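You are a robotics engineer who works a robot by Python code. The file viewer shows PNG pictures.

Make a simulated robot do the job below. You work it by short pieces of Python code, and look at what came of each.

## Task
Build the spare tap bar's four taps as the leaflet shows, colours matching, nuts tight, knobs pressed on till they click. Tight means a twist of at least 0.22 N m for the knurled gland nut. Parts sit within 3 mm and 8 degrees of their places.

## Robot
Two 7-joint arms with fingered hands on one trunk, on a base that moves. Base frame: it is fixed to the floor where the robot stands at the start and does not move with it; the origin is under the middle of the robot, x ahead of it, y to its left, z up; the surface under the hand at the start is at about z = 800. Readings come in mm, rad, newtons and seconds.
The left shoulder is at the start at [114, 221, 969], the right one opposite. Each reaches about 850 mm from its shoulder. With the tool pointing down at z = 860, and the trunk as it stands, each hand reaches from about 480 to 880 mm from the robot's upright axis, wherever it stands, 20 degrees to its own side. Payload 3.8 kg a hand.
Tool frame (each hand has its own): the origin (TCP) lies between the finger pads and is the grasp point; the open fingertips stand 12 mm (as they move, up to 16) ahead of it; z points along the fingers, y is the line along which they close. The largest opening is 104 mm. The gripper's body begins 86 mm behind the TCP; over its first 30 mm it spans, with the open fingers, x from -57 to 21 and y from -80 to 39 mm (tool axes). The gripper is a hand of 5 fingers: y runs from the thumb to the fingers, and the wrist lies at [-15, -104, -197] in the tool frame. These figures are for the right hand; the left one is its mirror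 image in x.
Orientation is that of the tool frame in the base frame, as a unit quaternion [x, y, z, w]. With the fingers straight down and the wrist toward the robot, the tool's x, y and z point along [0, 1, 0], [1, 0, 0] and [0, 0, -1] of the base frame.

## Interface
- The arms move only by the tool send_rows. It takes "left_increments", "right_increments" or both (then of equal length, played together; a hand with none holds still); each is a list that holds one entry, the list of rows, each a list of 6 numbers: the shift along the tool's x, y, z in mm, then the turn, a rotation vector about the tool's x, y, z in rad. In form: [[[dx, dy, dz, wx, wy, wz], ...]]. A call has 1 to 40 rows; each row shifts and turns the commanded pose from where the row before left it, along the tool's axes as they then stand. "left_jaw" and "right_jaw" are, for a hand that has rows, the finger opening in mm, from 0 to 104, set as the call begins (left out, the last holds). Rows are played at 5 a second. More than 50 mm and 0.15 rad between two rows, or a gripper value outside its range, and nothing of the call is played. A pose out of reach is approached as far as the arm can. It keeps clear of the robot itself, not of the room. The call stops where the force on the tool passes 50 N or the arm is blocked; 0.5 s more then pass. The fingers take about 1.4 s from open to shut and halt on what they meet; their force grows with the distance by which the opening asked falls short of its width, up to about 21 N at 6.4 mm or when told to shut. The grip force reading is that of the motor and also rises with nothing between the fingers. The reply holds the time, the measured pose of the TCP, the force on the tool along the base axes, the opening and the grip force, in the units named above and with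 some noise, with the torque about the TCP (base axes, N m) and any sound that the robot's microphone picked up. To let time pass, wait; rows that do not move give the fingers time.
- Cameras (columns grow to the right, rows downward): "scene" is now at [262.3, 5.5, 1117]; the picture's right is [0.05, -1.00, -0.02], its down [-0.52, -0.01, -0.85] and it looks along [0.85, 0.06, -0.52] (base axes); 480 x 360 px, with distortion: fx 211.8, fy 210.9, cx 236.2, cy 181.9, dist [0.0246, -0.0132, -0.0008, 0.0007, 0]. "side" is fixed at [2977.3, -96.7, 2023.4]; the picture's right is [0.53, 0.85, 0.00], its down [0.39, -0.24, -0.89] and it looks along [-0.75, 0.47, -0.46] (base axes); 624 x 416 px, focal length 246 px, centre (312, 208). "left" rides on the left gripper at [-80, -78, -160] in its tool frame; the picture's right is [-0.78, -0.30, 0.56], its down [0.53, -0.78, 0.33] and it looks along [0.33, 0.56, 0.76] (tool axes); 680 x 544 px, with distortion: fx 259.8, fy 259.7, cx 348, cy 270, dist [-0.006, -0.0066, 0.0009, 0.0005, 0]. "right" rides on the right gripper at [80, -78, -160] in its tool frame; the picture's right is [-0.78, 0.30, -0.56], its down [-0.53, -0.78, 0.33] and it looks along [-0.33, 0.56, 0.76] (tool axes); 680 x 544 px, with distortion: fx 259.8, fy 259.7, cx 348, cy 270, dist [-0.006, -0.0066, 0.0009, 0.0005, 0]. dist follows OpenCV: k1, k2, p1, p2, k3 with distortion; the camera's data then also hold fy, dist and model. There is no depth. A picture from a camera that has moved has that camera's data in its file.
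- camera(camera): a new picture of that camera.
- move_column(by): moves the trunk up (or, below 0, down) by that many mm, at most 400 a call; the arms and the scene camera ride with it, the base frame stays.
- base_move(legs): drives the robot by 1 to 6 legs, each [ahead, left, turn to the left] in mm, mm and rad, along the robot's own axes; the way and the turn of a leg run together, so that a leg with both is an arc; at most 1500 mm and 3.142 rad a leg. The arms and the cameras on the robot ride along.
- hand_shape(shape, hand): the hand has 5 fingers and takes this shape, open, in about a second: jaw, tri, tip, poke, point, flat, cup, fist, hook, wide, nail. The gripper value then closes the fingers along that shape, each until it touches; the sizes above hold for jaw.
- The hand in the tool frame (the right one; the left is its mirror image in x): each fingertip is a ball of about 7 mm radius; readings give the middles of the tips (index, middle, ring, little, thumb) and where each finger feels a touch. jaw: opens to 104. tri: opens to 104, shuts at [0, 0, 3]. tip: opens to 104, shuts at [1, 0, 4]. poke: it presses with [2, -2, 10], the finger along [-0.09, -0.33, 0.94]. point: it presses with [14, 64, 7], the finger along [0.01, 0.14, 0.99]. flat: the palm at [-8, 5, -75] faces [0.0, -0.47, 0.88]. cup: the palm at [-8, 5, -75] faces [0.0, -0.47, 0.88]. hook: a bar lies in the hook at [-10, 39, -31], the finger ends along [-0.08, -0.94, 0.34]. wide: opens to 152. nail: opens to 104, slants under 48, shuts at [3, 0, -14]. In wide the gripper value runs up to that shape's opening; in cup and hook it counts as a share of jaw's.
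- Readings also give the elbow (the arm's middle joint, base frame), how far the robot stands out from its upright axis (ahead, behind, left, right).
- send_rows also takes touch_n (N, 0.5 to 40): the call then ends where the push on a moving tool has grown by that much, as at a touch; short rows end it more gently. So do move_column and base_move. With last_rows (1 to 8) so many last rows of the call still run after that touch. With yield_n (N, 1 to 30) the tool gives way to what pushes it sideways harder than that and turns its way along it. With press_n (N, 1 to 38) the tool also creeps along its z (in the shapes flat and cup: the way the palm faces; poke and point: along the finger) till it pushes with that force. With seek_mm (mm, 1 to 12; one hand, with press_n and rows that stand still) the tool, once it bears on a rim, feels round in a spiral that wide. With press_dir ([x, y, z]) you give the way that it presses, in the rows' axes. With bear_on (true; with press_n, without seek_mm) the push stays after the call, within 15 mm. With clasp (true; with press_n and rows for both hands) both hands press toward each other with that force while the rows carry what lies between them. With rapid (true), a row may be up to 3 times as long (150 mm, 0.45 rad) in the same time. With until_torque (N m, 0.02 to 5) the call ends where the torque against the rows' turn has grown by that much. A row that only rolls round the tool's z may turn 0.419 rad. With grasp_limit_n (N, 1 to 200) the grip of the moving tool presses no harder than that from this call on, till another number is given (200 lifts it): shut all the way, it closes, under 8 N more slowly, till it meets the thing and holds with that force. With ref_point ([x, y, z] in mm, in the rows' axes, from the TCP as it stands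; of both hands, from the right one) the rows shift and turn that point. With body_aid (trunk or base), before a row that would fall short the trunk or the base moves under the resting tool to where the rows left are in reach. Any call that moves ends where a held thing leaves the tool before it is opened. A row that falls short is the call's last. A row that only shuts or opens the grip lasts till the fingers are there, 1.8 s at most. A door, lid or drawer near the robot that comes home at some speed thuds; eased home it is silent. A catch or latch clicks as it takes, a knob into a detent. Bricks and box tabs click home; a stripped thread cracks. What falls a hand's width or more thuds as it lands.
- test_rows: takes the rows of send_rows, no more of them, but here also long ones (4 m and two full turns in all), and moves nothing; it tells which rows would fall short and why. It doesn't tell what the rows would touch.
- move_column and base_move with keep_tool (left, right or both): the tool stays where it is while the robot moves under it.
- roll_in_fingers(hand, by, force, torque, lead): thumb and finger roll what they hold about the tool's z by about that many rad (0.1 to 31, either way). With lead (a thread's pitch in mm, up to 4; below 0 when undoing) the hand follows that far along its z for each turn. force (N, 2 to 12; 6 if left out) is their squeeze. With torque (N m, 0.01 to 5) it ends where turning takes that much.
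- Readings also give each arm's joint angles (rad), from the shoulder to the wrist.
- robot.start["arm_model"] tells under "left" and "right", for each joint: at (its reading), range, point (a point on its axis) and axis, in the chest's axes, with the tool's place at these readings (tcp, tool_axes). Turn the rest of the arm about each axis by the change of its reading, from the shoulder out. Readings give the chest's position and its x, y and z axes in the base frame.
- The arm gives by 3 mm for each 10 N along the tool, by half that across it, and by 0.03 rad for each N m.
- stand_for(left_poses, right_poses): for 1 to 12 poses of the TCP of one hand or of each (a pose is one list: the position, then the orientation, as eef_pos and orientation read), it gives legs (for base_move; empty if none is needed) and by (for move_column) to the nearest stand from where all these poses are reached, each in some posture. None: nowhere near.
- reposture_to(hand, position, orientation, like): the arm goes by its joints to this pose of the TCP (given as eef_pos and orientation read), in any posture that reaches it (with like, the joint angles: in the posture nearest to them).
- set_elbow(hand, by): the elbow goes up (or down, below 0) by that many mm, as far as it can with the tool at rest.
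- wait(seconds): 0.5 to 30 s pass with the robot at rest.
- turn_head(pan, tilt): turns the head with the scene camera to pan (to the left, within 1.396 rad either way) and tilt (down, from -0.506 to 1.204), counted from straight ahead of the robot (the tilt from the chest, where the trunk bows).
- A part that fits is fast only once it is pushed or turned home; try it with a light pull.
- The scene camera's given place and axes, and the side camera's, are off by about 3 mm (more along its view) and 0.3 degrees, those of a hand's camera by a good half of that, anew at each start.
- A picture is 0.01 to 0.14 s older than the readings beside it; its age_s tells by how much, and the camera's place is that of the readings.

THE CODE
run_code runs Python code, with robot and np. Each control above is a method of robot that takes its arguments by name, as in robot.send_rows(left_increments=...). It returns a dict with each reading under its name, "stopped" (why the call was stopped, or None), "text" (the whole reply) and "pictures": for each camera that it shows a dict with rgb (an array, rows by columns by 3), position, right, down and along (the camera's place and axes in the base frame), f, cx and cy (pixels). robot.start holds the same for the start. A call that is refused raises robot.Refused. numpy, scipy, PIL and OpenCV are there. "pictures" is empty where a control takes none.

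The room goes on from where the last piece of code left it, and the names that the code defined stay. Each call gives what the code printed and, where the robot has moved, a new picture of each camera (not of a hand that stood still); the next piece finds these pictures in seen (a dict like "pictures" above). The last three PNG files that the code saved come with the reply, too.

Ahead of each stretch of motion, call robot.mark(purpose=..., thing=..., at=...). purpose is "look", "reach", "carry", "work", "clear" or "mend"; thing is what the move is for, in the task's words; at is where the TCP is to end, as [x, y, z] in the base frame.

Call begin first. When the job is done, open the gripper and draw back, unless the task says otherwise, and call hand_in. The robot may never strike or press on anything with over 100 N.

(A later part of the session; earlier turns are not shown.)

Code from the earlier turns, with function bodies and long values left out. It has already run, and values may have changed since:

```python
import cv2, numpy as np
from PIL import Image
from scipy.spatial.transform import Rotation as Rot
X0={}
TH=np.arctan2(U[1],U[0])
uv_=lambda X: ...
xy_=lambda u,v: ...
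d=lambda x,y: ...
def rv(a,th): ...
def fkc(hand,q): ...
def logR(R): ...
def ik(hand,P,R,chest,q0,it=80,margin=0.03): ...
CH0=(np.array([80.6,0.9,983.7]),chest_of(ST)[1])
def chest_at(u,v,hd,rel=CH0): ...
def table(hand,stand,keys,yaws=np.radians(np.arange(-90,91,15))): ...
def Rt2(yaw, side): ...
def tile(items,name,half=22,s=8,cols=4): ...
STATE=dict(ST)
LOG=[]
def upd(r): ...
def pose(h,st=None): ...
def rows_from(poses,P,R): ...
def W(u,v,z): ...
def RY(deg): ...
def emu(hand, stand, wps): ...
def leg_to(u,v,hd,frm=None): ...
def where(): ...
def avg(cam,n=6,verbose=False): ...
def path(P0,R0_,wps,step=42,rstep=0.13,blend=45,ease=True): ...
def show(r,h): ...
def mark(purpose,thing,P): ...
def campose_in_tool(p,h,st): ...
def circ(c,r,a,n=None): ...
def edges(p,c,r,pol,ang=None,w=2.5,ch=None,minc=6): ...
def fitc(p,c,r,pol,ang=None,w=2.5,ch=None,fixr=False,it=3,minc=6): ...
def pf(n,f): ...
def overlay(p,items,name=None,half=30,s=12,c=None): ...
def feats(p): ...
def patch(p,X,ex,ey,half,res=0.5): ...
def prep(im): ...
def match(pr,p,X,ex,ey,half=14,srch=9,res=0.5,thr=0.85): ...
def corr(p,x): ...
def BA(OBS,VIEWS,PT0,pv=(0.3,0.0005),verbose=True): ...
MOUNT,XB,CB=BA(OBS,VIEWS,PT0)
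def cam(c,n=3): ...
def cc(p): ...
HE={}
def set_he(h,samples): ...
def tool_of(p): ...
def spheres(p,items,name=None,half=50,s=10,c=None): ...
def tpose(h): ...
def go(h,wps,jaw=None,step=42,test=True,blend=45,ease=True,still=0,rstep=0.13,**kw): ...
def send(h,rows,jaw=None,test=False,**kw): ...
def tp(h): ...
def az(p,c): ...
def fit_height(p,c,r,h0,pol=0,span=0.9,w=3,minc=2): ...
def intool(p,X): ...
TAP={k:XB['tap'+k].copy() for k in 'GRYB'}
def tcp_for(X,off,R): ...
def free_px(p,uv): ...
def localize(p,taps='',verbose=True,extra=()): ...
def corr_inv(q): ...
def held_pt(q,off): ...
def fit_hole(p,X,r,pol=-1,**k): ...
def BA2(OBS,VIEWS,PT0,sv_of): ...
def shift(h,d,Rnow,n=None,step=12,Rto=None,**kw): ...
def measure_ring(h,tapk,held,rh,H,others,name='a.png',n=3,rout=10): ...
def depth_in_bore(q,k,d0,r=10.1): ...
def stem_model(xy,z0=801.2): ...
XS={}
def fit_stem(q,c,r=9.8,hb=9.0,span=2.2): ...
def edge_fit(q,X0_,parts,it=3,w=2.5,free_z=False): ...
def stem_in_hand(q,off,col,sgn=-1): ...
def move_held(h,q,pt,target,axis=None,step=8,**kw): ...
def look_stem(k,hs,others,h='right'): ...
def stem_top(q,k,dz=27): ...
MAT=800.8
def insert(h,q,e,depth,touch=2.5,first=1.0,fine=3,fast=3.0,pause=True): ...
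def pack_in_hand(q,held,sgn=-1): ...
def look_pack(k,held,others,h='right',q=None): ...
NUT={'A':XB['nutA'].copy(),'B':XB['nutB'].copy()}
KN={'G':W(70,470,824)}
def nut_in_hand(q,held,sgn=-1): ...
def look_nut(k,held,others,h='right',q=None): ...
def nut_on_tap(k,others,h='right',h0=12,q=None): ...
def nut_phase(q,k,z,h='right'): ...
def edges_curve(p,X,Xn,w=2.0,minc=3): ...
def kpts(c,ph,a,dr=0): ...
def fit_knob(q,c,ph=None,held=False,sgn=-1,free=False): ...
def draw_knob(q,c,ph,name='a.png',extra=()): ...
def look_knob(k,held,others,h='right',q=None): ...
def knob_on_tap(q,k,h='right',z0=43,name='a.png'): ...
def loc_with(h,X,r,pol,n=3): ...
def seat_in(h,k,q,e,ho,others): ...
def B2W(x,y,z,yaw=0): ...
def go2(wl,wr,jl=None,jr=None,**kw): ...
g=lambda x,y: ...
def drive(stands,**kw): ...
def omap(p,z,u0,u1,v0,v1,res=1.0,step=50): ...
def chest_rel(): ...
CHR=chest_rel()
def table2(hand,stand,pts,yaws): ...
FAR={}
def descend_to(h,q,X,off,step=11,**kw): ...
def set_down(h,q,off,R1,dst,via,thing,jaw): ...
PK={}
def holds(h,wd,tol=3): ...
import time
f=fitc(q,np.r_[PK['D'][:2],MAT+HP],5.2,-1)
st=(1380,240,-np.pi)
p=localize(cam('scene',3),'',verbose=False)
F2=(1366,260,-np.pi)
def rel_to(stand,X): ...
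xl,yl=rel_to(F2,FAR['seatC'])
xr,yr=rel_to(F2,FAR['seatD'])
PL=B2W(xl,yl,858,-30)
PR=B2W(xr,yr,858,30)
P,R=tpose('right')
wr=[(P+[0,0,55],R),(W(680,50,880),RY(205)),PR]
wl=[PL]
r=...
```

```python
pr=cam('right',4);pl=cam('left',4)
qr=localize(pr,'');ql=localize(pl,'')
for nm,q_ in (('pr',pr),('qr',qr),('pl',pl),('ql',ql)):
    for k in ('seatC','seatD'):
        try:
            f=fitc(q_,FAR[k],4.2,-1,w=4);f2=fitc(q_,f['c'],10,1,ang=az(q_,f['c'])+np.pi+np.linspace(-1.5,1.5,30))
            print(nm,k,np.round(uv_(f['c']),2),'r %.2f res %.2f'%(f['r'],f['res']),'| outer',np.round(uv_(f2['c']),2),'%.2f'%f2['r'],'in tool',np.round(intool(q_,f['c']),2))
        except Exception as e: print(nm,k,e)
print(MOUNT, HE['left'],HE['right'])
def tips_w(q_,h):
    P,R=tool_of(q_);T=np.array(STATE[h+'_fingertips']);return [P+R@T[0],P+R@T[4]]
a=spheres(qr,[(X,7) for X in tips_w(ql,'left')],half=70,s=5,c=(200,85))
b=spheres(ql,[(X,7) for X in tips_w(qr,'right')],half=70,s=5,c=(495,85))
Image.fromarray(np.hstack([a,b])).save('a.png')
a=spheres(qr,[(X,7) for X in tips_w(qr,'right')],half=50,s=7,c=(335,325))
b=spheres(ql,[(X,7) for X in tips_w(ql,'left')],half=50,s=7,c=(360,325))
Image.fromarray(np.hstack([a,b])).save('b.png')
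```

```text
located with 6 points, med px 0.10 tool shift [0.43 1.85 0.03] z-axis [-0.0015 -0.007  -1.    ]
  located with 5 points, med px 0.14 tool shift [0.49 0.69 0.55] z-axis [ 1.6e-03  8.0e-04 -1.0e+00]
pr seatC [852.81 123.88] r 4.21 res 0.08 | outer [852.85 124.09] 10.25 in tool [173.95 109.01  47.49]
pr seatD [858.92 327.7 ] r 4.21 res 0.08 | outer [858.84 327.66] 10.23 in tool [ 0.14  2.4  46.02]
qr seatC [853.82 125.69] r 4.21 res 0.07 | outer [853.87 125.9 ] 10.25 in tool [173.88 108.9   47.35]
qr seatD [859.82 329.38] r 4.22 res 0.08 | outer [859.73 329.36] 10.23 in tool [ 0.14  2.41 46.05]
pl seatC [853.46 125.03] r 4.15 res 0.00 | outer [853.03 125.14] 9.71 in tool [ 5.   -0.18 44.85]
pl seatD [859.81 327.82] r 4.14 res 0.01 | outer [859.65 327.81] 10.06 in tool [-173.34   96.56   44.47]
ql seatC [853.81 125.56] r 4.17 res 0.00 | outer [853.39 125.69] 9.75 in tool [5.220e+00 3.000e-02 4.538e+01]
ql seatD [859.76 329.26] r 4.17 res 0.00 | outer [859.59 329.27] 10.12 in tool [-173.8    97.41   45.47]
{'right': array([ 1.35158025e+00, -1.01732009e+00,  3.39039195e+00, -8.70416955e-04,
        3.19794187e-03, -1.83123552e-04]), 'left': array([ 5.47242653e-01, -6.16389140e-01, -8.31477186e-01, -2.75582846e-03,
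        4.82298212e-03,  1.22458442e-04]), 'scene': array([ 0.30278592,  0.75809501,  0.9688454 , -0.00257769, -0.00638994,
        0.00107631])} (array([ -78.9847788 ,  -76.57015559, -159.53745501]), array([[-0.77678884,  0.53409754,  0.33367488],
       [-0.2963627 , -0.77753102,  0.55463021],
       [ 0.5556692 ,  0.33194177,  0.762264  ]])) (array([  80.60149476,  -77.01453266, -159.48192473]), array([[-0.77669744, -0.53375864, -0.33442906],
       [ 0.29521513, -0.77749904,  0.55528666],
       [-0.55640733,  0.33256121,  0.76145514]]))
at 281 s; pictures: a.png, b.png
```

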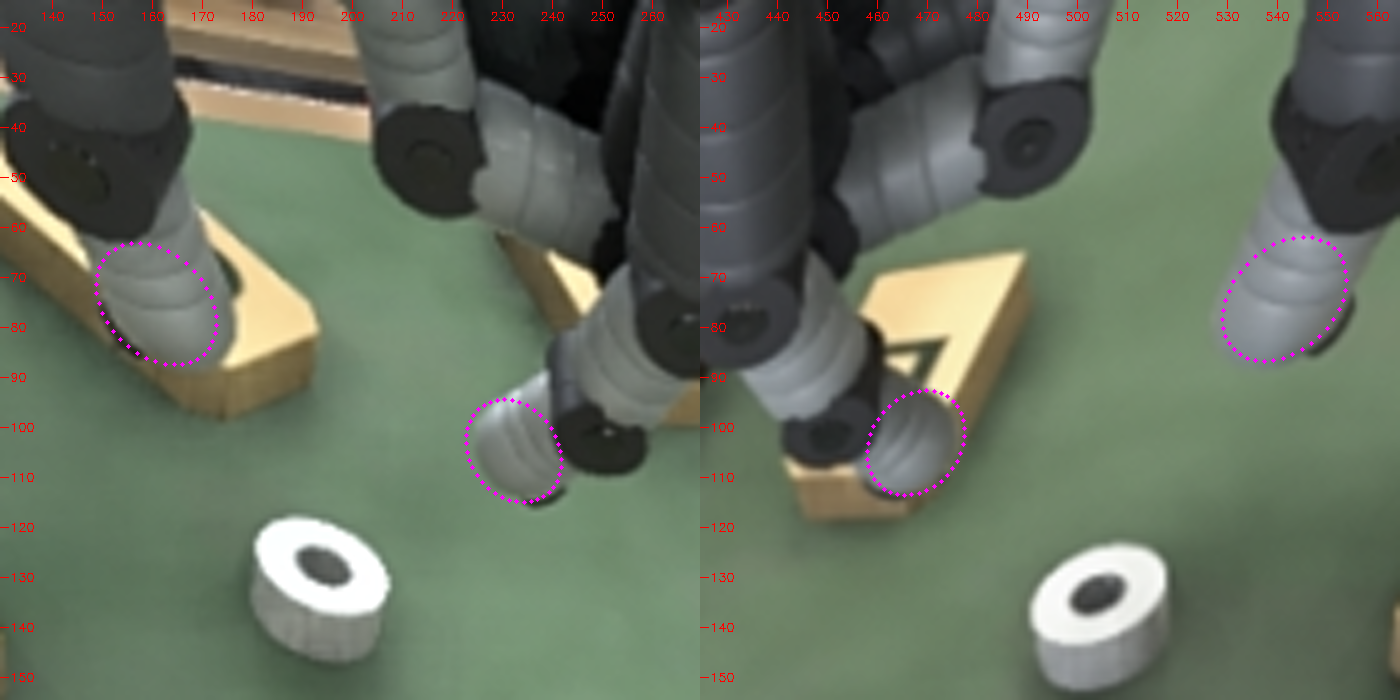

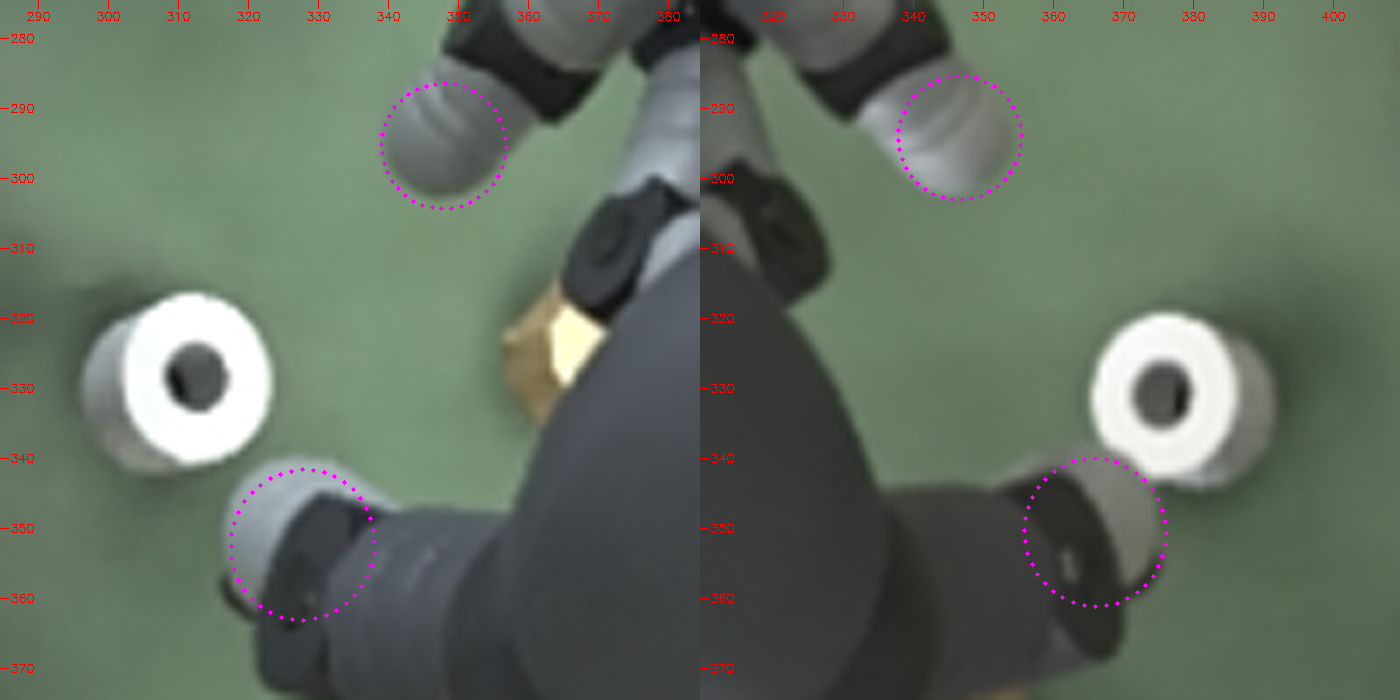

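```python
FAR['seatC']=W(853.8,125.6,MAT+12);FAR['seatD']=W(859.8,329.3,MAT+12)
def send2(rl,rr,jl=None,jr=None,**kw):
    n=max(len(rl),len(rr));pad=lambda r:[[float(x) for x in a] for a in r]+[[0.]*6]*(n-len(r))
    a=dict(left_increments=[pad(rl)],right_increments=[pad(rr)])
    if jl is not None:a['left_jaw']=float(jl)
    if jr is not None:a['right_jaw']=float(jr)
    r=upd(robot.send_rows(**a,**kw));show(r,'left');show(r,'right');return r
def desc_rows(q,X,off,step=11):
    P,R=tool_of(q);tgt=tcp_for(X,off,R)
    return rows_from(path(P,R,[(tgt+[0,0,min(14,(P[2]-tgt[2])*0.5)],R),(tgt,R)],step=step,blend=5,ease=False),P,R)
mark('reach','white seats',FAR['seatD']+[0,0,2])
r=send2(desc_rows(ql,FAR['seatC'],[-0.2,1.0,2]),desc_rows(qr,FAR['seatD'],[0.2,1.5,2]))
qr=localize(cam('right',3),'');ql=localize(cam('left',3),'')
fr=fitc(qr,FAR['seatD'],4.2,-1,w=3);fl=fitc(ql,FAR['seatC'],4.2,-1,w=3)
oR=intool(qr,fr['c']);oL=intool(ql,fl['c']);print(np.round(oL,2),np.round(oR,2),uv_(fl['c']),uv_(fr['c']))
a=overlay(qr,[(fr['c'],10)],half=45,s=8);b=overlay(ql,[(fl['c'],10)],half=45,s=8);Image.fromarray(np.hstack([b,a])).save('a.png')
```

```text
t 282.7 left stop: None | xyz [1349.9   15.   815.4] uv [853.4 121.9] yaw 149.7 z-axis [ 0.001 -0.002 -1.   ] | F [0.6, -0.4, 0.2] T [-0.02, 0.04, -0.01] | w 31.2 g 0.0
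   > left joints allow a turn about the tool's z of: [3.316, -2.443]
   > right joints allow a turn about the tool's z of: [5.585, -0.349]
t 282.7 right stop: None | xyz [1298.4  213.4  814.4] uv [860.2 326.7] yaw -150.1 z-axis [-0.002 -0.006 -1.   ] | F [0.1, -0.5, -0.9] T [0.04, -0.01, 0.02] | w 33.4 g 0.0
   > left joints allow a turn about the tool's z of: [3.316, -2.443]
   > right joints allow a turn about the tool's z of: [5.585, -0.349]
  located with 4 points, med px 0.06 tool shift [-0.24  0.63 -0.89] z-axis [-0.003  -0.0046 -1.    ]
  located with 5 points, med px 0.15 tool shift [ 0.41  1.68 -0.29] z-axis [-3.e-04  8.e-04 -1.e+00]
[-0.15  1.7   2.27] [-0.17  1.9   2.24] [853.89595023 125.60056731] [859.62475044 329.38044391]
at 283 s; pictures: scene, right, left, side, a.png
```

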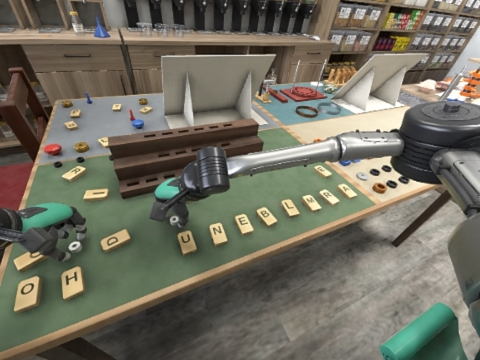

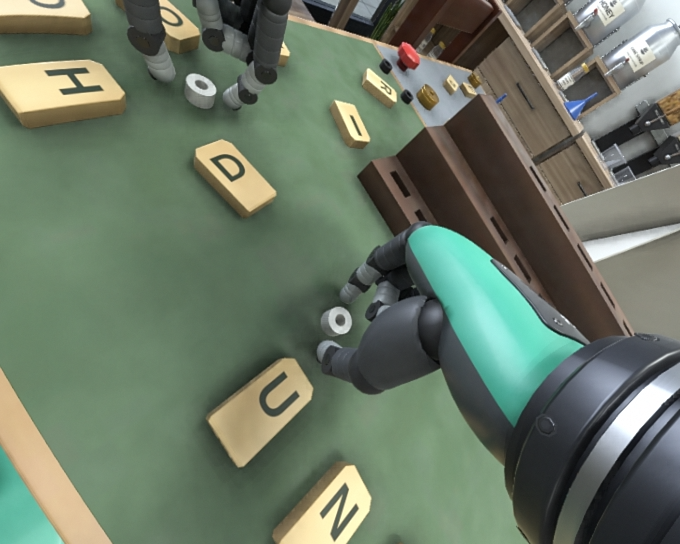

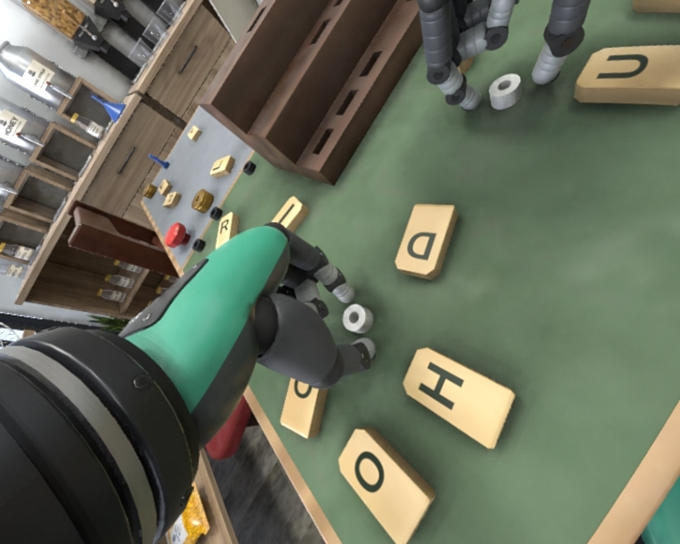

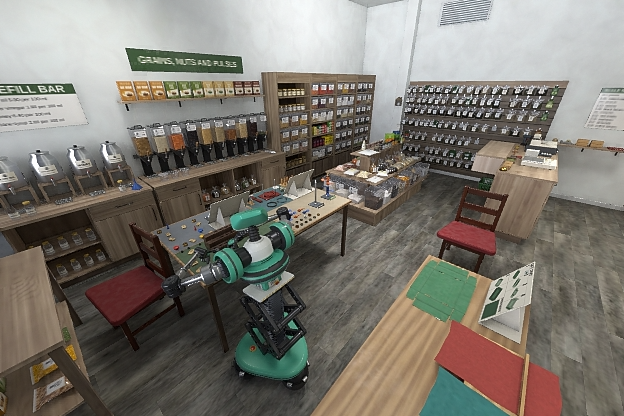

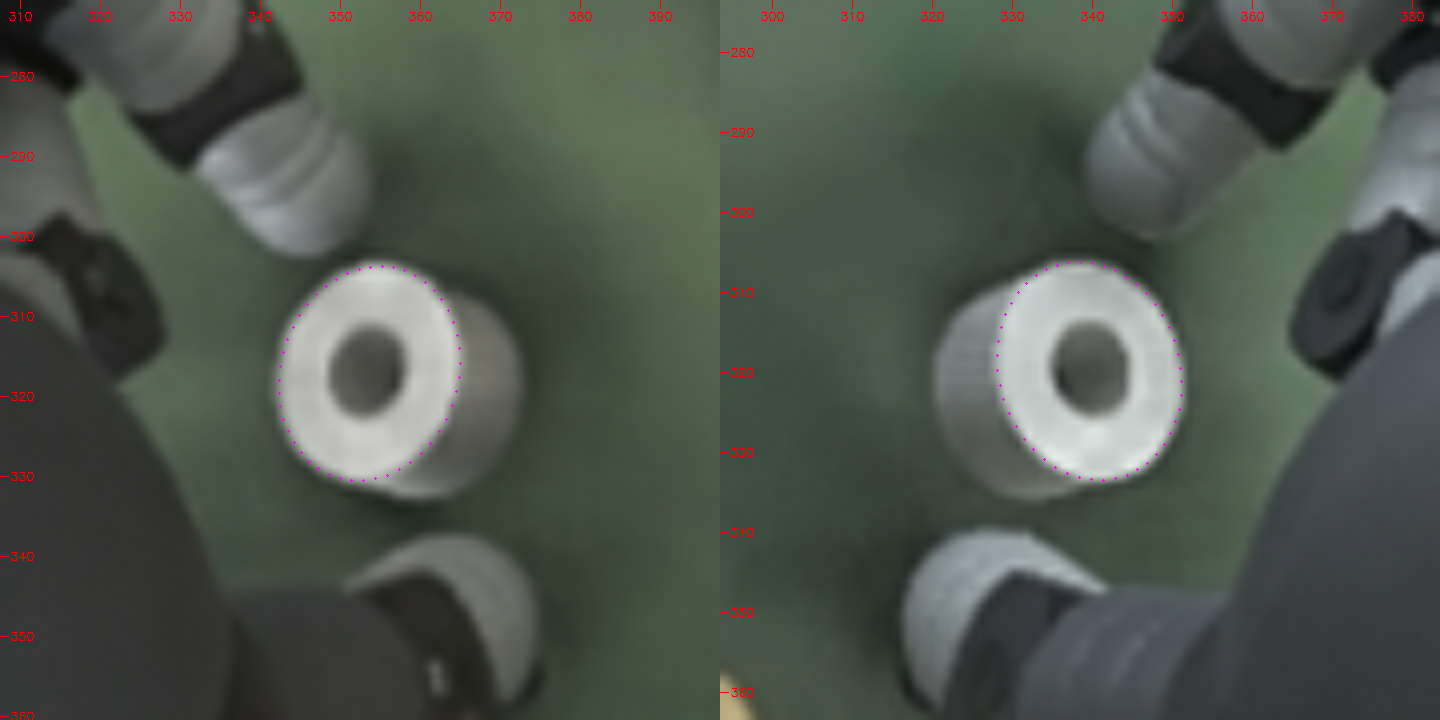

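```python
r=send2([[0]*6],[[0]*6],0,0,grasp_limit_n=7)
qr=localize(cam('right',3),'');ql=localize(cam('left',3),'')
fr=fitc(qr,fr['c'],4.2,-1,w=3);fl=fitc(ql,fl['c'],4.2,-1,w=3)
oR=intool(qr,fr['c']);oL=intool(ql,fl['c']);print(np.round(oL,2),np.round(oR,2),uv_(fl['c']),uv_(fr['c']),fl['r'],fr['r'])
a=overlay(qr,[(fr['c'],10),(fr['c']-[0,0,12],10)],half=45,s=8);b=overlay(ql,[(fl['c'],10),(fl['c']-[0,0,12],10)],half=45,s=8);Image.fromarray(np.hstack([b,a])).save('a.png')
print(STATE['left_fingertips'],STATE['right_fingertips'])
```

```text
t 284.2 left stop: None | xyz [1350.1   14.9  815.4] uv [853.5 121.7] yaw 149.7 z-axis [ 0.001 -0.002 -1.   ] | F [-0.5, 0.1, -0.6] T [-0.02, -0.01, -0.01] | w 16.5 g 6.9
   > left_mean force: [-0.14, 0.11, 0.32]
   > left_touch: [[-2.3, 9.7, 3.8], -, -, -, [-0.9, -10.4, 2.5]]
   > right_mean force: [0.25, 0.04, -0.04]
   > right_touch: [[0.3, 11.4, 3.9], -, -, -, [0.5, -9.4, 2.9]]
   > left joints allow a turn about the tool's z of: [3.316, -2.443]
   > right joints allow a turn about the tool's z of: [5.585, -0.349]
t 284.2 right stop: None | xyz [1298.5  213.2  814.8] uv [860.2 326.5] yaw -150.1 z-axis [-0.001 -0.008 -1.   ] | F [-0.2, -0.1, -0.5] T [0.0, -0.03, 0.01] | w 17.9 g 7.6
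   > left_mean force: [-0.14, 0.11, 0.32]
   > left_touch: [[-2.3, 9.7, 3.8], -, -, -, [-0.9, -10.4, 2.5]]
   > right_mean force: [0.25, 0.04, -0.04]
   > right_touch: [[0.3, 11.4, 3.9], -, -, -, [0.5, -9.4, 2.9]]
   > left joints allow a turn about the tool's z of: [3.316, -2.443]
   > right joints allow a turn about the tool's z of: [5.585, -0.349]
  located with 4 points, med px 0.06 tool shift [-0.34  0.58 -0.99] z-axis [-0.0035 -0.0055 -1.    ]
  located with 5 points, med px 0.15 tool shift [ 0.4   1.66 -0.26] z-axis [ 1.e-04  8.e-04 -1.e+00]
[-0.43  0.97  2.24] [-0.33  2.06  2.6 ] [854.8381684  125.40189141] [859.38328154 329.29307101] 4.2676282069413425 4.321912171401636
[[-0.9, 13.8, 4.4], [7.6, -3.3, -53.0], [23.7, -6.7, -60.9], [36.4, -6.4, -65.9], [0.4, -15.6, 3.0]] [[0.6, 16.6, 4.2], [-9.5, -3.7, -51.5], [-24.3, -7.3, -59.6], [-36.4, -8.1, -66.0], [-0.2, -14.1, 4.1]]
at 284 s; pictures: scene, right, left, side, a.png
```

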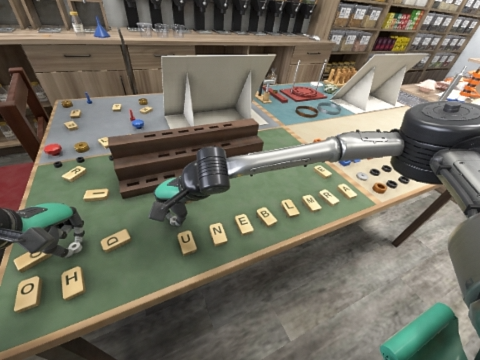

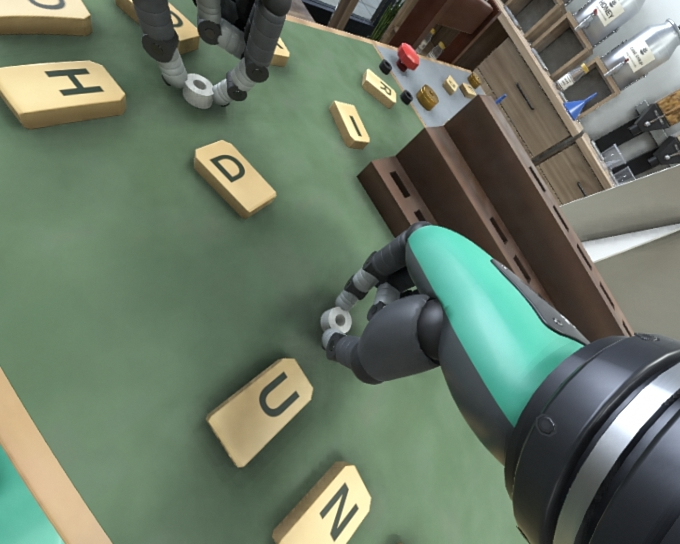

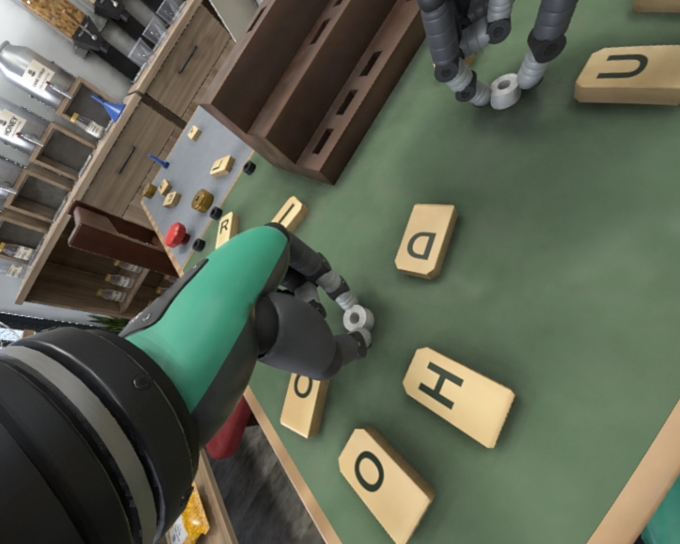

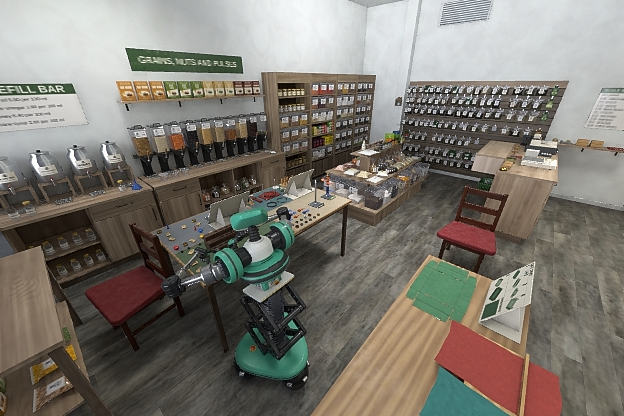

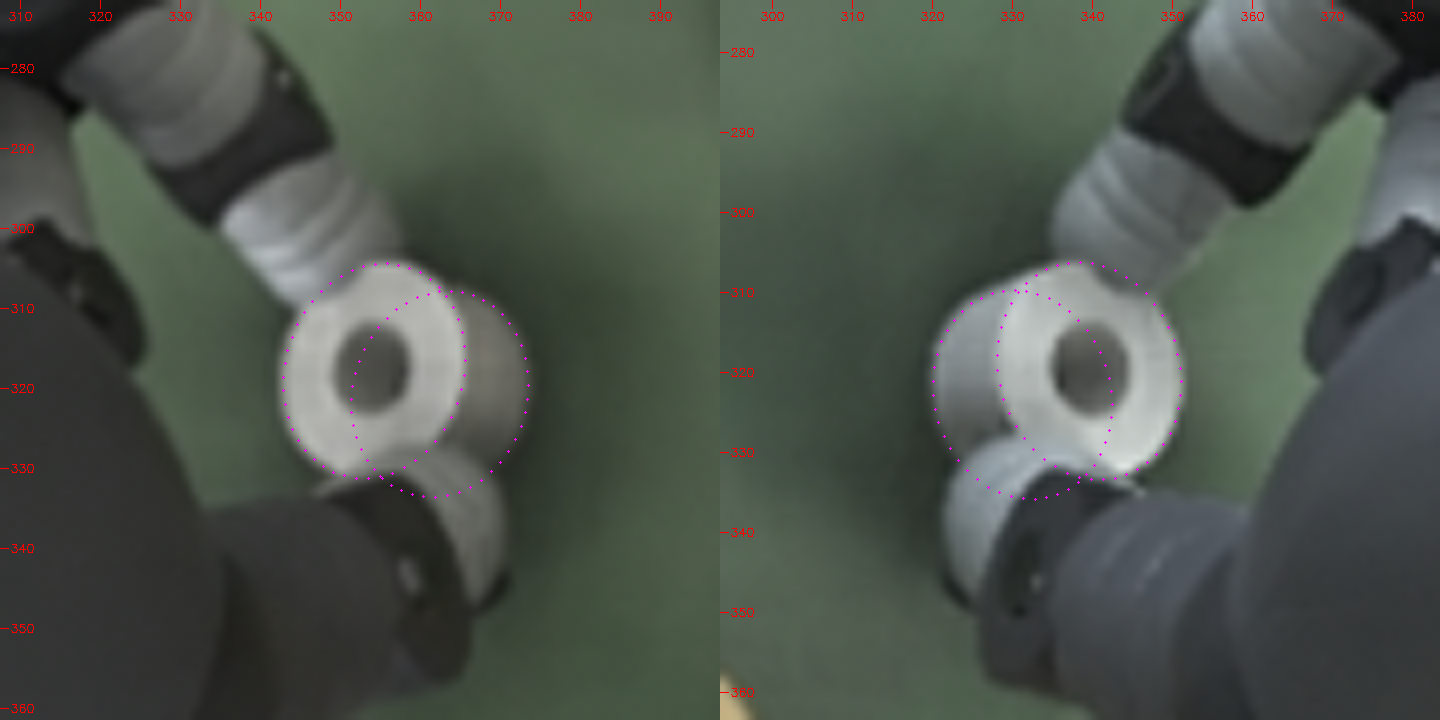

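```python
print({k:np.round(uv_(v),1).tolist() for k,v in XS.items()},{k:np.round(uv_(v),1).tolist() for k,v in PK.items()},{k:np.round(uv_(v),1).tolist() for k,v in NUT.items()},{k:np.round(uv_(v),1).tolist() for k,v in KN.items()})
print({k:np.round(np.r_[uv_(v),v[2]],1).tolist() for k,v in X0.items()})
am=robot.start['arm_model']['right']
print(am)
print(STATE['trunk travel left (down, up)'])
```

```text
{'stemG': [445.3, 260.4], 'stemR': [282.2, 290.3], 'stemY': [552.0, 352.6], 'Y': [551.8, 353.0]} {'B': [541.6, 205.9], 'C': [523.8, 118.0], 'D': [530.1, 61.8]} {'A': [66.9, 552.7], 'B': [120.3, 352.8], 'D': [456.4, 120.9]} {'G': [68.3, 472.4], 'Y': [463.0, 268.2], 'R': [460.4, 47.4]}
{'nutB': [119.2, 354.5, 822.3], 'nutA': [70.4, 553.6, 815.9], 'nutC': [74.1, 56.4, 827.8], 'nutD': [679.7, 75.1, 821.3], 'seatA': [314.7, 216.3, 815.3], 'seatB': [358.4, 51.9, 814.3], 'seatC': [846.2, 128.0, 818.3], 'seatD': [852.9, 329.8, 815.0], 'packA': [291.9, 367.5, 814.3], 'packB': [537.5, 209.0, 814.5], 'packC': [518.5, 122.4, 815.0], 'packD': [736.3, 144.2, 826.3], 'stemR_top': [280.8, 292.4, 851.4], 'stemG_top': [442.4, 262.7, 851.3], 'stemY_top': [543.9, 354.0, 854.3], 'stemB_top': [60.2, 136.8, 854.0], 'knobB': [351.2, 307.8, 828.8], 'knobR': [456.0, 52.5, 830.4], 'knobG': [70.2, 472.3, 822.5], 'knobY': [789.6, 205.8, 827.5], 'tapB': [198.0, 511.4, 891.2], 'tapY': [204.1, 601.5, 885.0], 'tapR': [203.2, 693.2, 885.1], 'platecorner': [129.4, 452.8, 807.5], 'leafcorner': [278.2, 419.8, 807.3], 'leaftop': [435.1, 415.6, 1063.6], 'tablecorner': [0.1, -0.0, 803.7], 'farcorner': [1016.0, 0.0, 805.6], 'rackcorner': [598.6, 223.9, 807.4], 'racktop': [580.7, 227.0, 919.3]}
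{'at': [2.32879, 0.71367, -0.96866, 1.68075, -1.73957, 2.0094, -2.27259], 'range': [[-1.15192, 2.96706], [-0.40143, 2.56563], [-2.56563, 2.56563], [0.03491, 2.51327], [-2.86234, 2.86234], [-2.00713, 2.00713], [-3.00197, 3.00197]], 'point': [[39.6, -152.1, 0.1], [39.6, -221.1, 0.1], [87.7, -278.5, 45.7], [199.9, -393.9, 175.1], [209.9, -338.6, 268.5], [197.0, -184.4, 429.2], [243.9, -184.4, 400.6]], 'axis': [[0.0, -1.0, 0.0], [0.6877, 0.0, -0.726], [0.5488, -0.6546, 0.5198], [-0.8359, -0.4282, 0.3433], [-0.0581, 0.6911, 0.7205], [-0.3977, 0.6459, -0.6516], [0.8537, 0.0001, -0.5208]], 'slides': [False, False, False, False, False, False, False], 'tcp': [366.7, -169.4, 284.3], 'tool_axes': [[0.0001, 1.0, 0.0004], [0.9297, -0.0002, 0.3683], [0.3683, 0.0004, -0.9297]]}
[-179.0, 277.0]
at 284 s; pictures: none, as the robot has not moved
```

```python
PTS={'tapR':(199,691.5,930),'tapY':(199,601,930),'tapB':(199,511,930),'stemR':(282,290,834),'stemY':(552,353,834),'stemB':(60,137,834),
'pkB':(541.6,206,813),'pkC':(524,118,813),'pkD':(530,62,813),'nutB':(120,353,815),'nutC':(74,57,815),'nutD':(456,121,815),'knR':(460,47,823),'knB':(353,305,823),'knY':(463,268,823)}
q0R=np.array(STATE['right_joint angles']);q0L=np.array(STATE['left_joint angles']);print(q0R,q0L,chest_rel()[0])
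def yr(hand,stand,X,rel,yaws,q0):
    ch=chest_at(*stand,rel=rel);ok=[]
    for y in yaws:
        q,e,pp=ik(hand,W(*X),RY(y),ch,q0,it=50,margin=0.12)
        if e<1 and q[3]>0.5: ok.append(y)
    return ok
t0=time.time()
for rel,nm in ((CHR,'+100'),(CH0,'0')):
  for st in [(-250,600,0),(-250,500,0),(-280,550,0.35),(-250,450,0.35),(-230,600,0.35),(-200,560,0.2)]:
    ch=chest_at(*st,rel=rel);sh=ch[0]+ch[1]@[39.6,-221.1,0.1]
    s=''
    for k,X in PTS.items():
        ok=yr('right',st,X,rel,range(-135,91,15),q0R);s+=' %s:%s'%(k,'%d..%d'%(ok[0],ok[-1]) if ok else 'NO')
    print(nm,st,'shoulder',np.round(uv_(sh)),s)
print(time.time()-t0)
```

```text
[ 1.815  0.848 -1.871  2.04  -2.197  0.855 -2.201] [ 1.3    1.028 -1.293  2.04   0.981 -0.99   0.55 ] [  30.74152013   -2.58629855 1103.2       ]
+100 (-250, 600, 0) shoulder [-187.  377.]  tapR:-75..60 tapY:-135..60 tapB:-135..45 stemR:-135..15 stemY:NO stemB:-120..60 pkB:NO pkC:NO pkD:NO nutB:-135..-75 nutC:-135..90 nutD:-60..-15 knR:NO knB:-135..15 knY:-75..0
+100 (-250, 500, 0) shoulder [-187.  277.]  tapR:-15..60 tapY:-60..60 tapB:-135..60 stemR:-135..30 stemY:NO stemB:NO pkB:NO pkC:NO pkD:NO nutB:-135..-60 nutC:-105..60 nutD:-75..0 knR:-60..-15 knB:-120..30 knY:-60..0
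+100 (-280, 550, 0.35) shoulder [-144.  363.]  tapR:-120..60 tapY:-120..60 tapB:-120..45 stemR:-120..90 stemY:-30..0 stemB:NO pkB:-45..-15 pkC:-30..-30 pkD:NO nutB:-120..75 nutC:-120..90 nutD:-90..-15 knR:-75..-30 knB:-120..15 knY:-90..0
+100 (-250, 450, 0.35) shoulder [-114.  263.]  tapR:-45..75 tapY:-120..75 tapB:-120..60 stemR:-120..60 stemY:-45..15 stemB:NO pkB:-60..0 pkC:-75..0 pkD:-60..-15 nutB:-120..-90 nutC:NO nutD:-105..0 knR:-105..45 knB:-120..30 knY:-105..15
+100 (-230, 600, 0.35) shoulder [-94. 413.]  tapR:-120..75 tapY:-120..-30 tapB:-120..-60 stemR:-90..90 stemY:-75..0 stemB:75..75 pkB:-75..-15 pkC:-75..-30 pkD:NO nutB:NO nutC:-120..75 nutD:-105..-15 knR:-90..-30 knB:-120..90 knY:-120..0
+100 (-200, 560, 0.2) shoulder [-94. 354.]  tapR:-135..75 tapY:-135..60 tapB:-135..-45 stemR:-135..60 stemY:-75..15 stemB:NO pkB:-75..0 pkC:-75..-15 pkD:-60..-30 nutB:-135..-135 nutC:-135..75 nutD:-120..-15 knR:-105..-15 knB:-135..15 knY:-120..15
0 (-250, 600, 0) shoulder [-133.  380.]  tapR:-75..60 tapY:-75..60 tapB:-60..45 stemR:-135..15 stemY:-45..0 stemB:NO pkB:-45..-15 pkC:-45..-30 pkD:NO nutB:-135..-120 nutC:-135..-30 nutD:-90..-15 knR:-75..-30 knB:-135..15 knY:-105..0
0 (-250, 500, 0) shoulder [-133.  280.]  tapR:-15..75 tapY:-60..60 tapB:-75..60 stemR:-135..30 stemY:-30..0 stemB:NO pkB:-60..0 pkC:-60..-15 pkD:-60..-15 nutB:-135..-90 nutC:NO nutD:-105..0 knR:-90..-15 knB:-135..30 knY:-90..15
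0 (-280, 550, 0.35) shoulder [-94. 383.]  tapR:-60..75 tapY:-45..60 tapB:-15..60 stemR:-75..15 stemY:-75..0 stemB:NO pkB:-75..-15 pkC:-75..-15 pkD:-60..-30 nutB:NO nutC:NO nutD:-120..45 knR:-105..-30 knB:-75..15 knY:-120..60
0 (-250, 450, 0.35) shoulder [-64. 283.]  tapR:-45..75 tapY:-60..75 tapB:-45..75 stemR:NO stemY:-75..15 stemB:NO pkB:-90..0 pkC:-105..60 pkD:-90..-15 nutB:-120..-120 nutC:NO nutD:-120..75 knR:-120..60 knB:-105..30 knY:-105..15
0 (-230, 600, 0.35) shoulder [-44. 433.]  tapR:-45..75 tapY:75..75 tapB:NO stemR:-105..-75 stemY:-105..0 stemB:NO pkB:-105..-15 pkC:-90..-30 pkD:-75..-30 nutB:NO nutC:45..75 nutD:-120..45 knR:-105..-30 knB:-90..0 knY:-105..75
0 (-200, 560, 0.2) shoulder [-41. 368.]  tapR:-60..75 tapY:-135..75 tapB:NO stemR:NO stemY:-105..15 stemB:NO pkB:-105..0 pkC:-105..-15 pkD:-90..-15 nutB:NO nutC:NO nutD:-120..60 knR:-135..45 knB:-90..15 knY:-120..15
92.79558324813843
at 284 s; pictures: none, as the robot has not moved
```

```python
last=None
for L in LOG:
    if 'robot x, y, heading' in L:
        x,y,h=L['robot x, y, heading'];cur=(np.round(uv_([x,y])).tolist(),round((h-TH+np.pi)%(2*np.pi)-np.pi,2))
        if last is None or np.linalg.norm(np.array(cur[0])-last[0])>15 or abs(cur[1]-last[1])>0.05: print(L['time_s'],cur,L.get('stands out'),L.get('stopped'),L.get('trunk travel left (down, up)'));last=cur
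Pl,Rl=tpose('left');Pr,Rr=tpose('right')
wl=[(Pl+[0,0,60],Rl),B2W(490,220,1170,0)];wr=[(Pr+[0,0,60],Rr),B2W(490,-220,1170,0)]
for h,w in (('left',wl),('right',wr)):
    P0,R0=tpose(h);print(h,robot.test_rows(**{h+'_increments':[rows_from(path(P0,R0,w),P0,R0)]})['text'][:300])
```

```text
2.5 ([-327.0, 520.0], np.float64(0.35)) [600.0, 378.0, 536.0, 473.0] None [-75.0, 381.0]
213.2 ([-357.0, 1784.0], np.float64(0.01)) [566.0, 391.0, 527.0, 517.0] None [-174.0, 282.0]
222.7 ([1014.0, 2126.0], np.float64(-1.58)) [566.0, 389.0, 526.0, 518.0] None [-174.0, 282.0]
233.8 ([1376.0, 492.0], np.float64(-3.14)) [566.0, 370.0, 525.0, 519.0] None [-174.0, 282.0]
236.3 ([1259.0, 270.0], np.float64(-2.55)) [567.0, 386.0, 526.0, 518.0] None [-174.0, 282.0]
281.4 ([1371.0, 256.0], np.float64(-3.14)) [567.0, 345.0, 528.0, 494.0] None [-179.0, 277.0]
left every row is in reach
left fingertips at the last pose, as now bent (base frame): [[1386.0, -65.0, 1165.0], [1405.0, -69.0, 1221.0], [1413.0, -83.0, 1230.0], [1416.0, -94.0, 1235.0], [1415.0, -57.0, 1166.0]]
right every row is in reach
right fingertips at the last pose, as now bent (base frame): [[1261.0, 354.0, 1165.0], [1277.0, 369.0, 1221.0], [1275.0, 385.0, 1229.0], [1273.0, 396.0, 1235.0], [1289.0, 363.0, 1166.0]]
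at 284 s; pictures: scene, side
```

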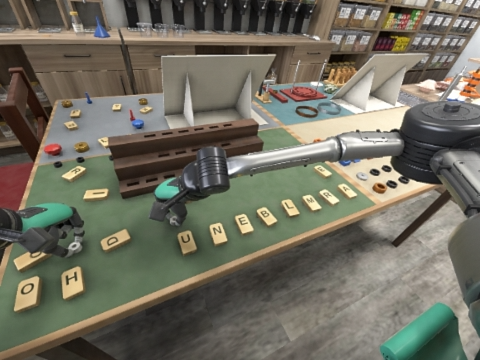

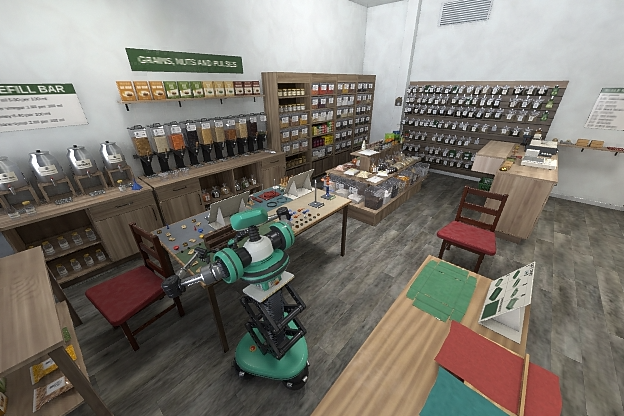

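```python
mark('carry','white seats',TAP['Y']+[0,0,20])
r=go2(wl,wr)
print(STATE['left_grip_width'],STATE['right_grip_width'])
if r['stopped'] is None and STATE['left_grip_width']>12 and STATE['right_grip_width']>12:
    r=drive([(1371,1030,-np.pi),(1370,1795,-np.pi),(1016,2135,-np.pi/2)])
    tp('left');tp('right')
```

```text
t 286.9 left stop: None | xyz [1400.9  -63.  1168.7] uv [880.2  32.6] yaw -179.8 z-axis [ 0.009  0.008 -1.   ] | F [-0.1, 0.3, -0.7] T [0.03, 0.02, 0.02] | w 16.0 g 7.1
   > left_touch: [[-2.0, 9.9, 4.4], -, -, -, [-0.6, -9.8, 3.4]]
   > right_touch: [[0.6, 10.6, 3.7], -, -, -, [0.3, -9.4, 2.7]]
   > left joints allow a turn about the tool's z of: [1.92, -1.92]
   > right joints allow a turn about the tool's z of: [1.92, -0.524]
t 286.9 right stop: None | xyz [1275.3  360.5 1168.7] uv [879.7 474.3] yaw -179.5 z-axis [ 0.004  0.002 -1.   ] | F [0.6, -0.1, 0.0] T [0.0, -0.01, -0.06] | w 17.8 g 7.2
   > left_touch: [[-2.0, 9.9, 4.4], -, -, -, [-0.6, -9.8, 3.4]]
   > right_touch: [[0.6, 10.6, 3.7], -, -, -, [0.3, -9.4, 2.7]]
   > left joints allow a turn about the tool's z of: [1.92, -1.92]
   > right joints allow a turn about the tool's z of: [1.92, -0.524]
16.0 17.8
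legs [[-0.71, -773.51, -0.0], [1.0, -765.0, 0.0], [11.0, -545.07, 1.57]]
t 299.4 stop: None (array([1018.8, 2141.3]), np.float64(-1.581)) [534.0, 358.0, 524.0, 524.0] False 14.3 17.0
     by camera [1287.45 1590.75 1168.68] uv [1239.84 1650.76] z-axis [ 2.0e-04  1.9e-03 -1.0e+00] tips [[-0.9, 13.8, 4.4], [-0.9, -15.5, 2.9]]
     by camera [ 863.94 1470.11 1168.7 ] uv [ 799.49 1655.03] z-axis [ 1.1e-03 -4.0e-04 -1.0e+00] tips [[0.0, 16.1, 4.0], [-0.2, -14.1, 4.1]]
at 299 s; pictures: scene, right, left, side
```

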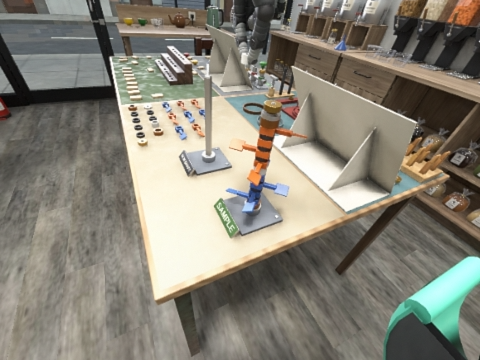

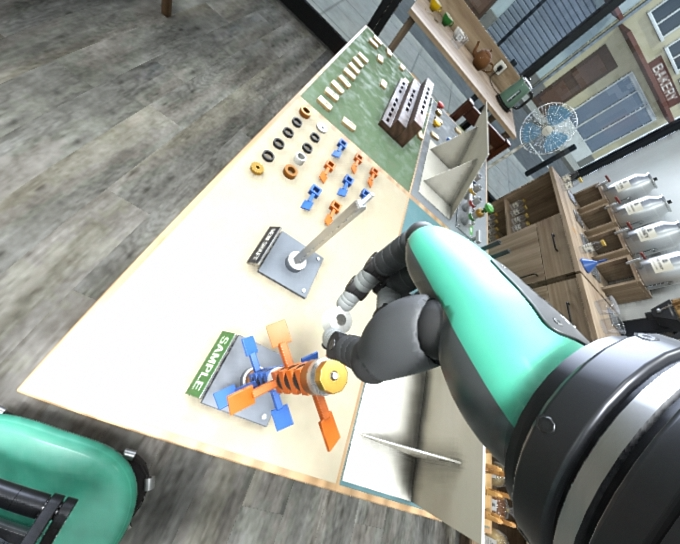

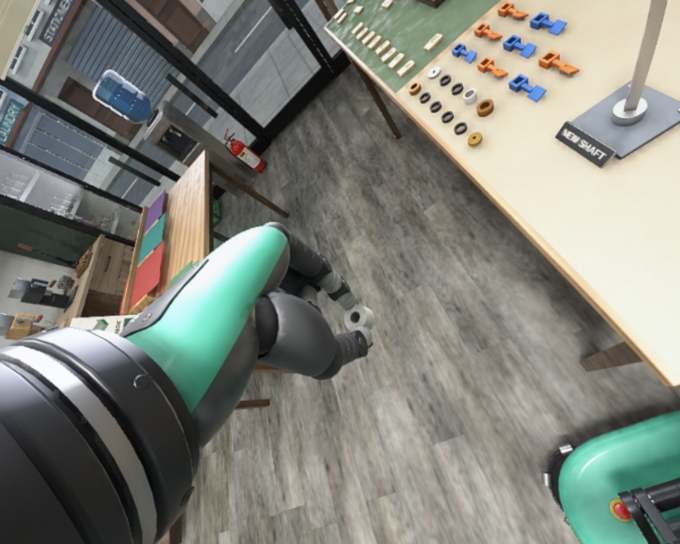

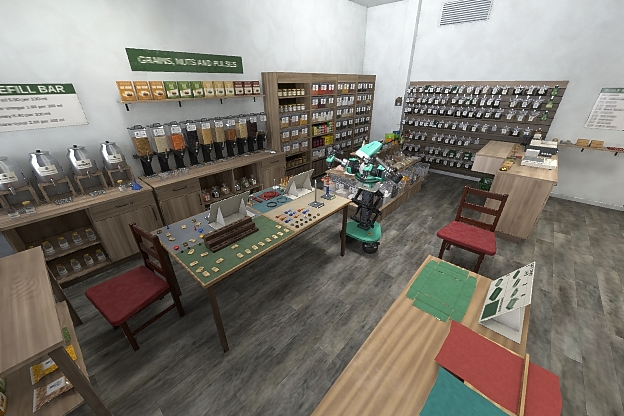

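```python
def emu2(hand,stand,wps,q=None):
    """like emu, but along a smooth path from the present pose (kept relative to the base), in chunks of long rows"""
    x,y,hd=STATE['robot x, y, heading']
    Rz=Rot.from_euler('z',hd-(TH+stand[2])).as_matrix();b=W(stand[0],stand[1],0)
    ps=[(np.array([x,y,0])+Rz@(P-b),Rz@R) for P,R in wps]
    t=robot.test_rows(**{hand+'_increments':[rows_from(ps,*pose(hand))]})['text'].split('\n')[0]
    return 'ok' if t.startswith('every') else t[22:200]
for N in [(-330,600,0),(-350,620,0),(-350,580,0)]:
    print(N)
    for y in (-30,-15,0): print('  L tapR',y,emu2('left',N,[(W(199,691.5,960),RY(y)),(W(199,691.5,900),RY(y))]))
    for y in (-60,-75,-90):
        print('  R stemB',y,emu2('right',N,[(W(199,601,960),RY(25)),(W(199,601,900),RY(25)),(W(170,560,960),RY(20)),(W(60,137,900),RY(y)),(W(60,137,834),RY(y)),(W(60,137,900),RY(y)),(W(199,511,960),RY(25)),(W(199,511,900),RY(25))]))
    for y in (0,15):
        print('  R stemR',y,emu2('right',N,[(W(199,511,900),RY(25)),(W(282,290,900),RY(y)),(W(282,290,834),RY(y)),(W(199,511,990),RY(25)),(W(199,691,960),RY(30)),(W(199,691,900),RY(30))]))
```

```text
(-330, 600, 0)
  L tapR -30 ok
  L tapR -15 ok
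  L tapR 0 ok
  R stemB -60 ok
  R stemB -75 ok
  R stemB -90 ok
  R stemR 0 ok
  R stemR 15 ok
(-350, 620, 0)
  L tapR -30 ok
  L tapR -15 ok
  L tapR 0 ok
  R stemB -60 ok
  R stemB -75 ok
  R stemB -90 ok
  R stemR 0 ok
  R stemR 15 ok
(-350, 580, 0)
  L tapR -30 ok
  L tapR -15 ok
  L tapR 0 ok
  R stemB -60 ok
  R stemB -75 ok
  R stemB -90 ok
  R stemR 0 ok
  R stemR 15 ok
at 299 s; pictures: scene, side
```

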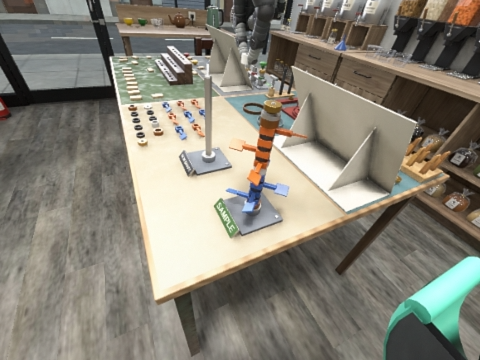

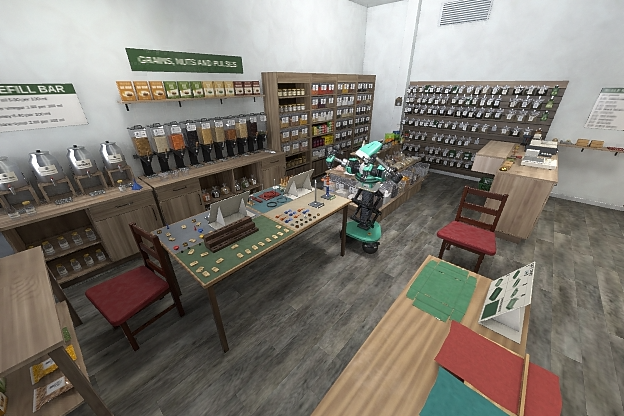

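```python
N=(-330,600,0)
r=drive([(0,2135,-np.pi/2),(-350,1790,0),N])
tp('left');tp('right')
r=upd(robot.turn_head(pan=-0.25,tilt=0.5)) if False else None
```

```text
legs [[11.62, -1018.74, 0.01], [-3.93, -545.85, 1.57], [20.0, -1190.0, 0.0]]
t 314.9 stop: None (array([-333.5,  606.1]), np.float64(-0.003)) [533.0, 370.0, 523.0, 526.0] False 15.7 19.5
     by camera [ 481.63  495.54 1169.12] uv [156.78 828.67] z-axis [-0.0031  0.0012 -1.    ] tips [[-0.1, 14.6, 3.7], [0.2, -15.1, 3.7]]
     by camera [ 604.4    72.82 1166.85] uv [154.78 388.49] z-axis [-5.0e-04  3.8e-03 -1.0e+00] tips [[0.1, 16.2, 2.2], [-0.2, -14.7, 2.8]]
at 315 s; pictures: scene, right, left, side
```

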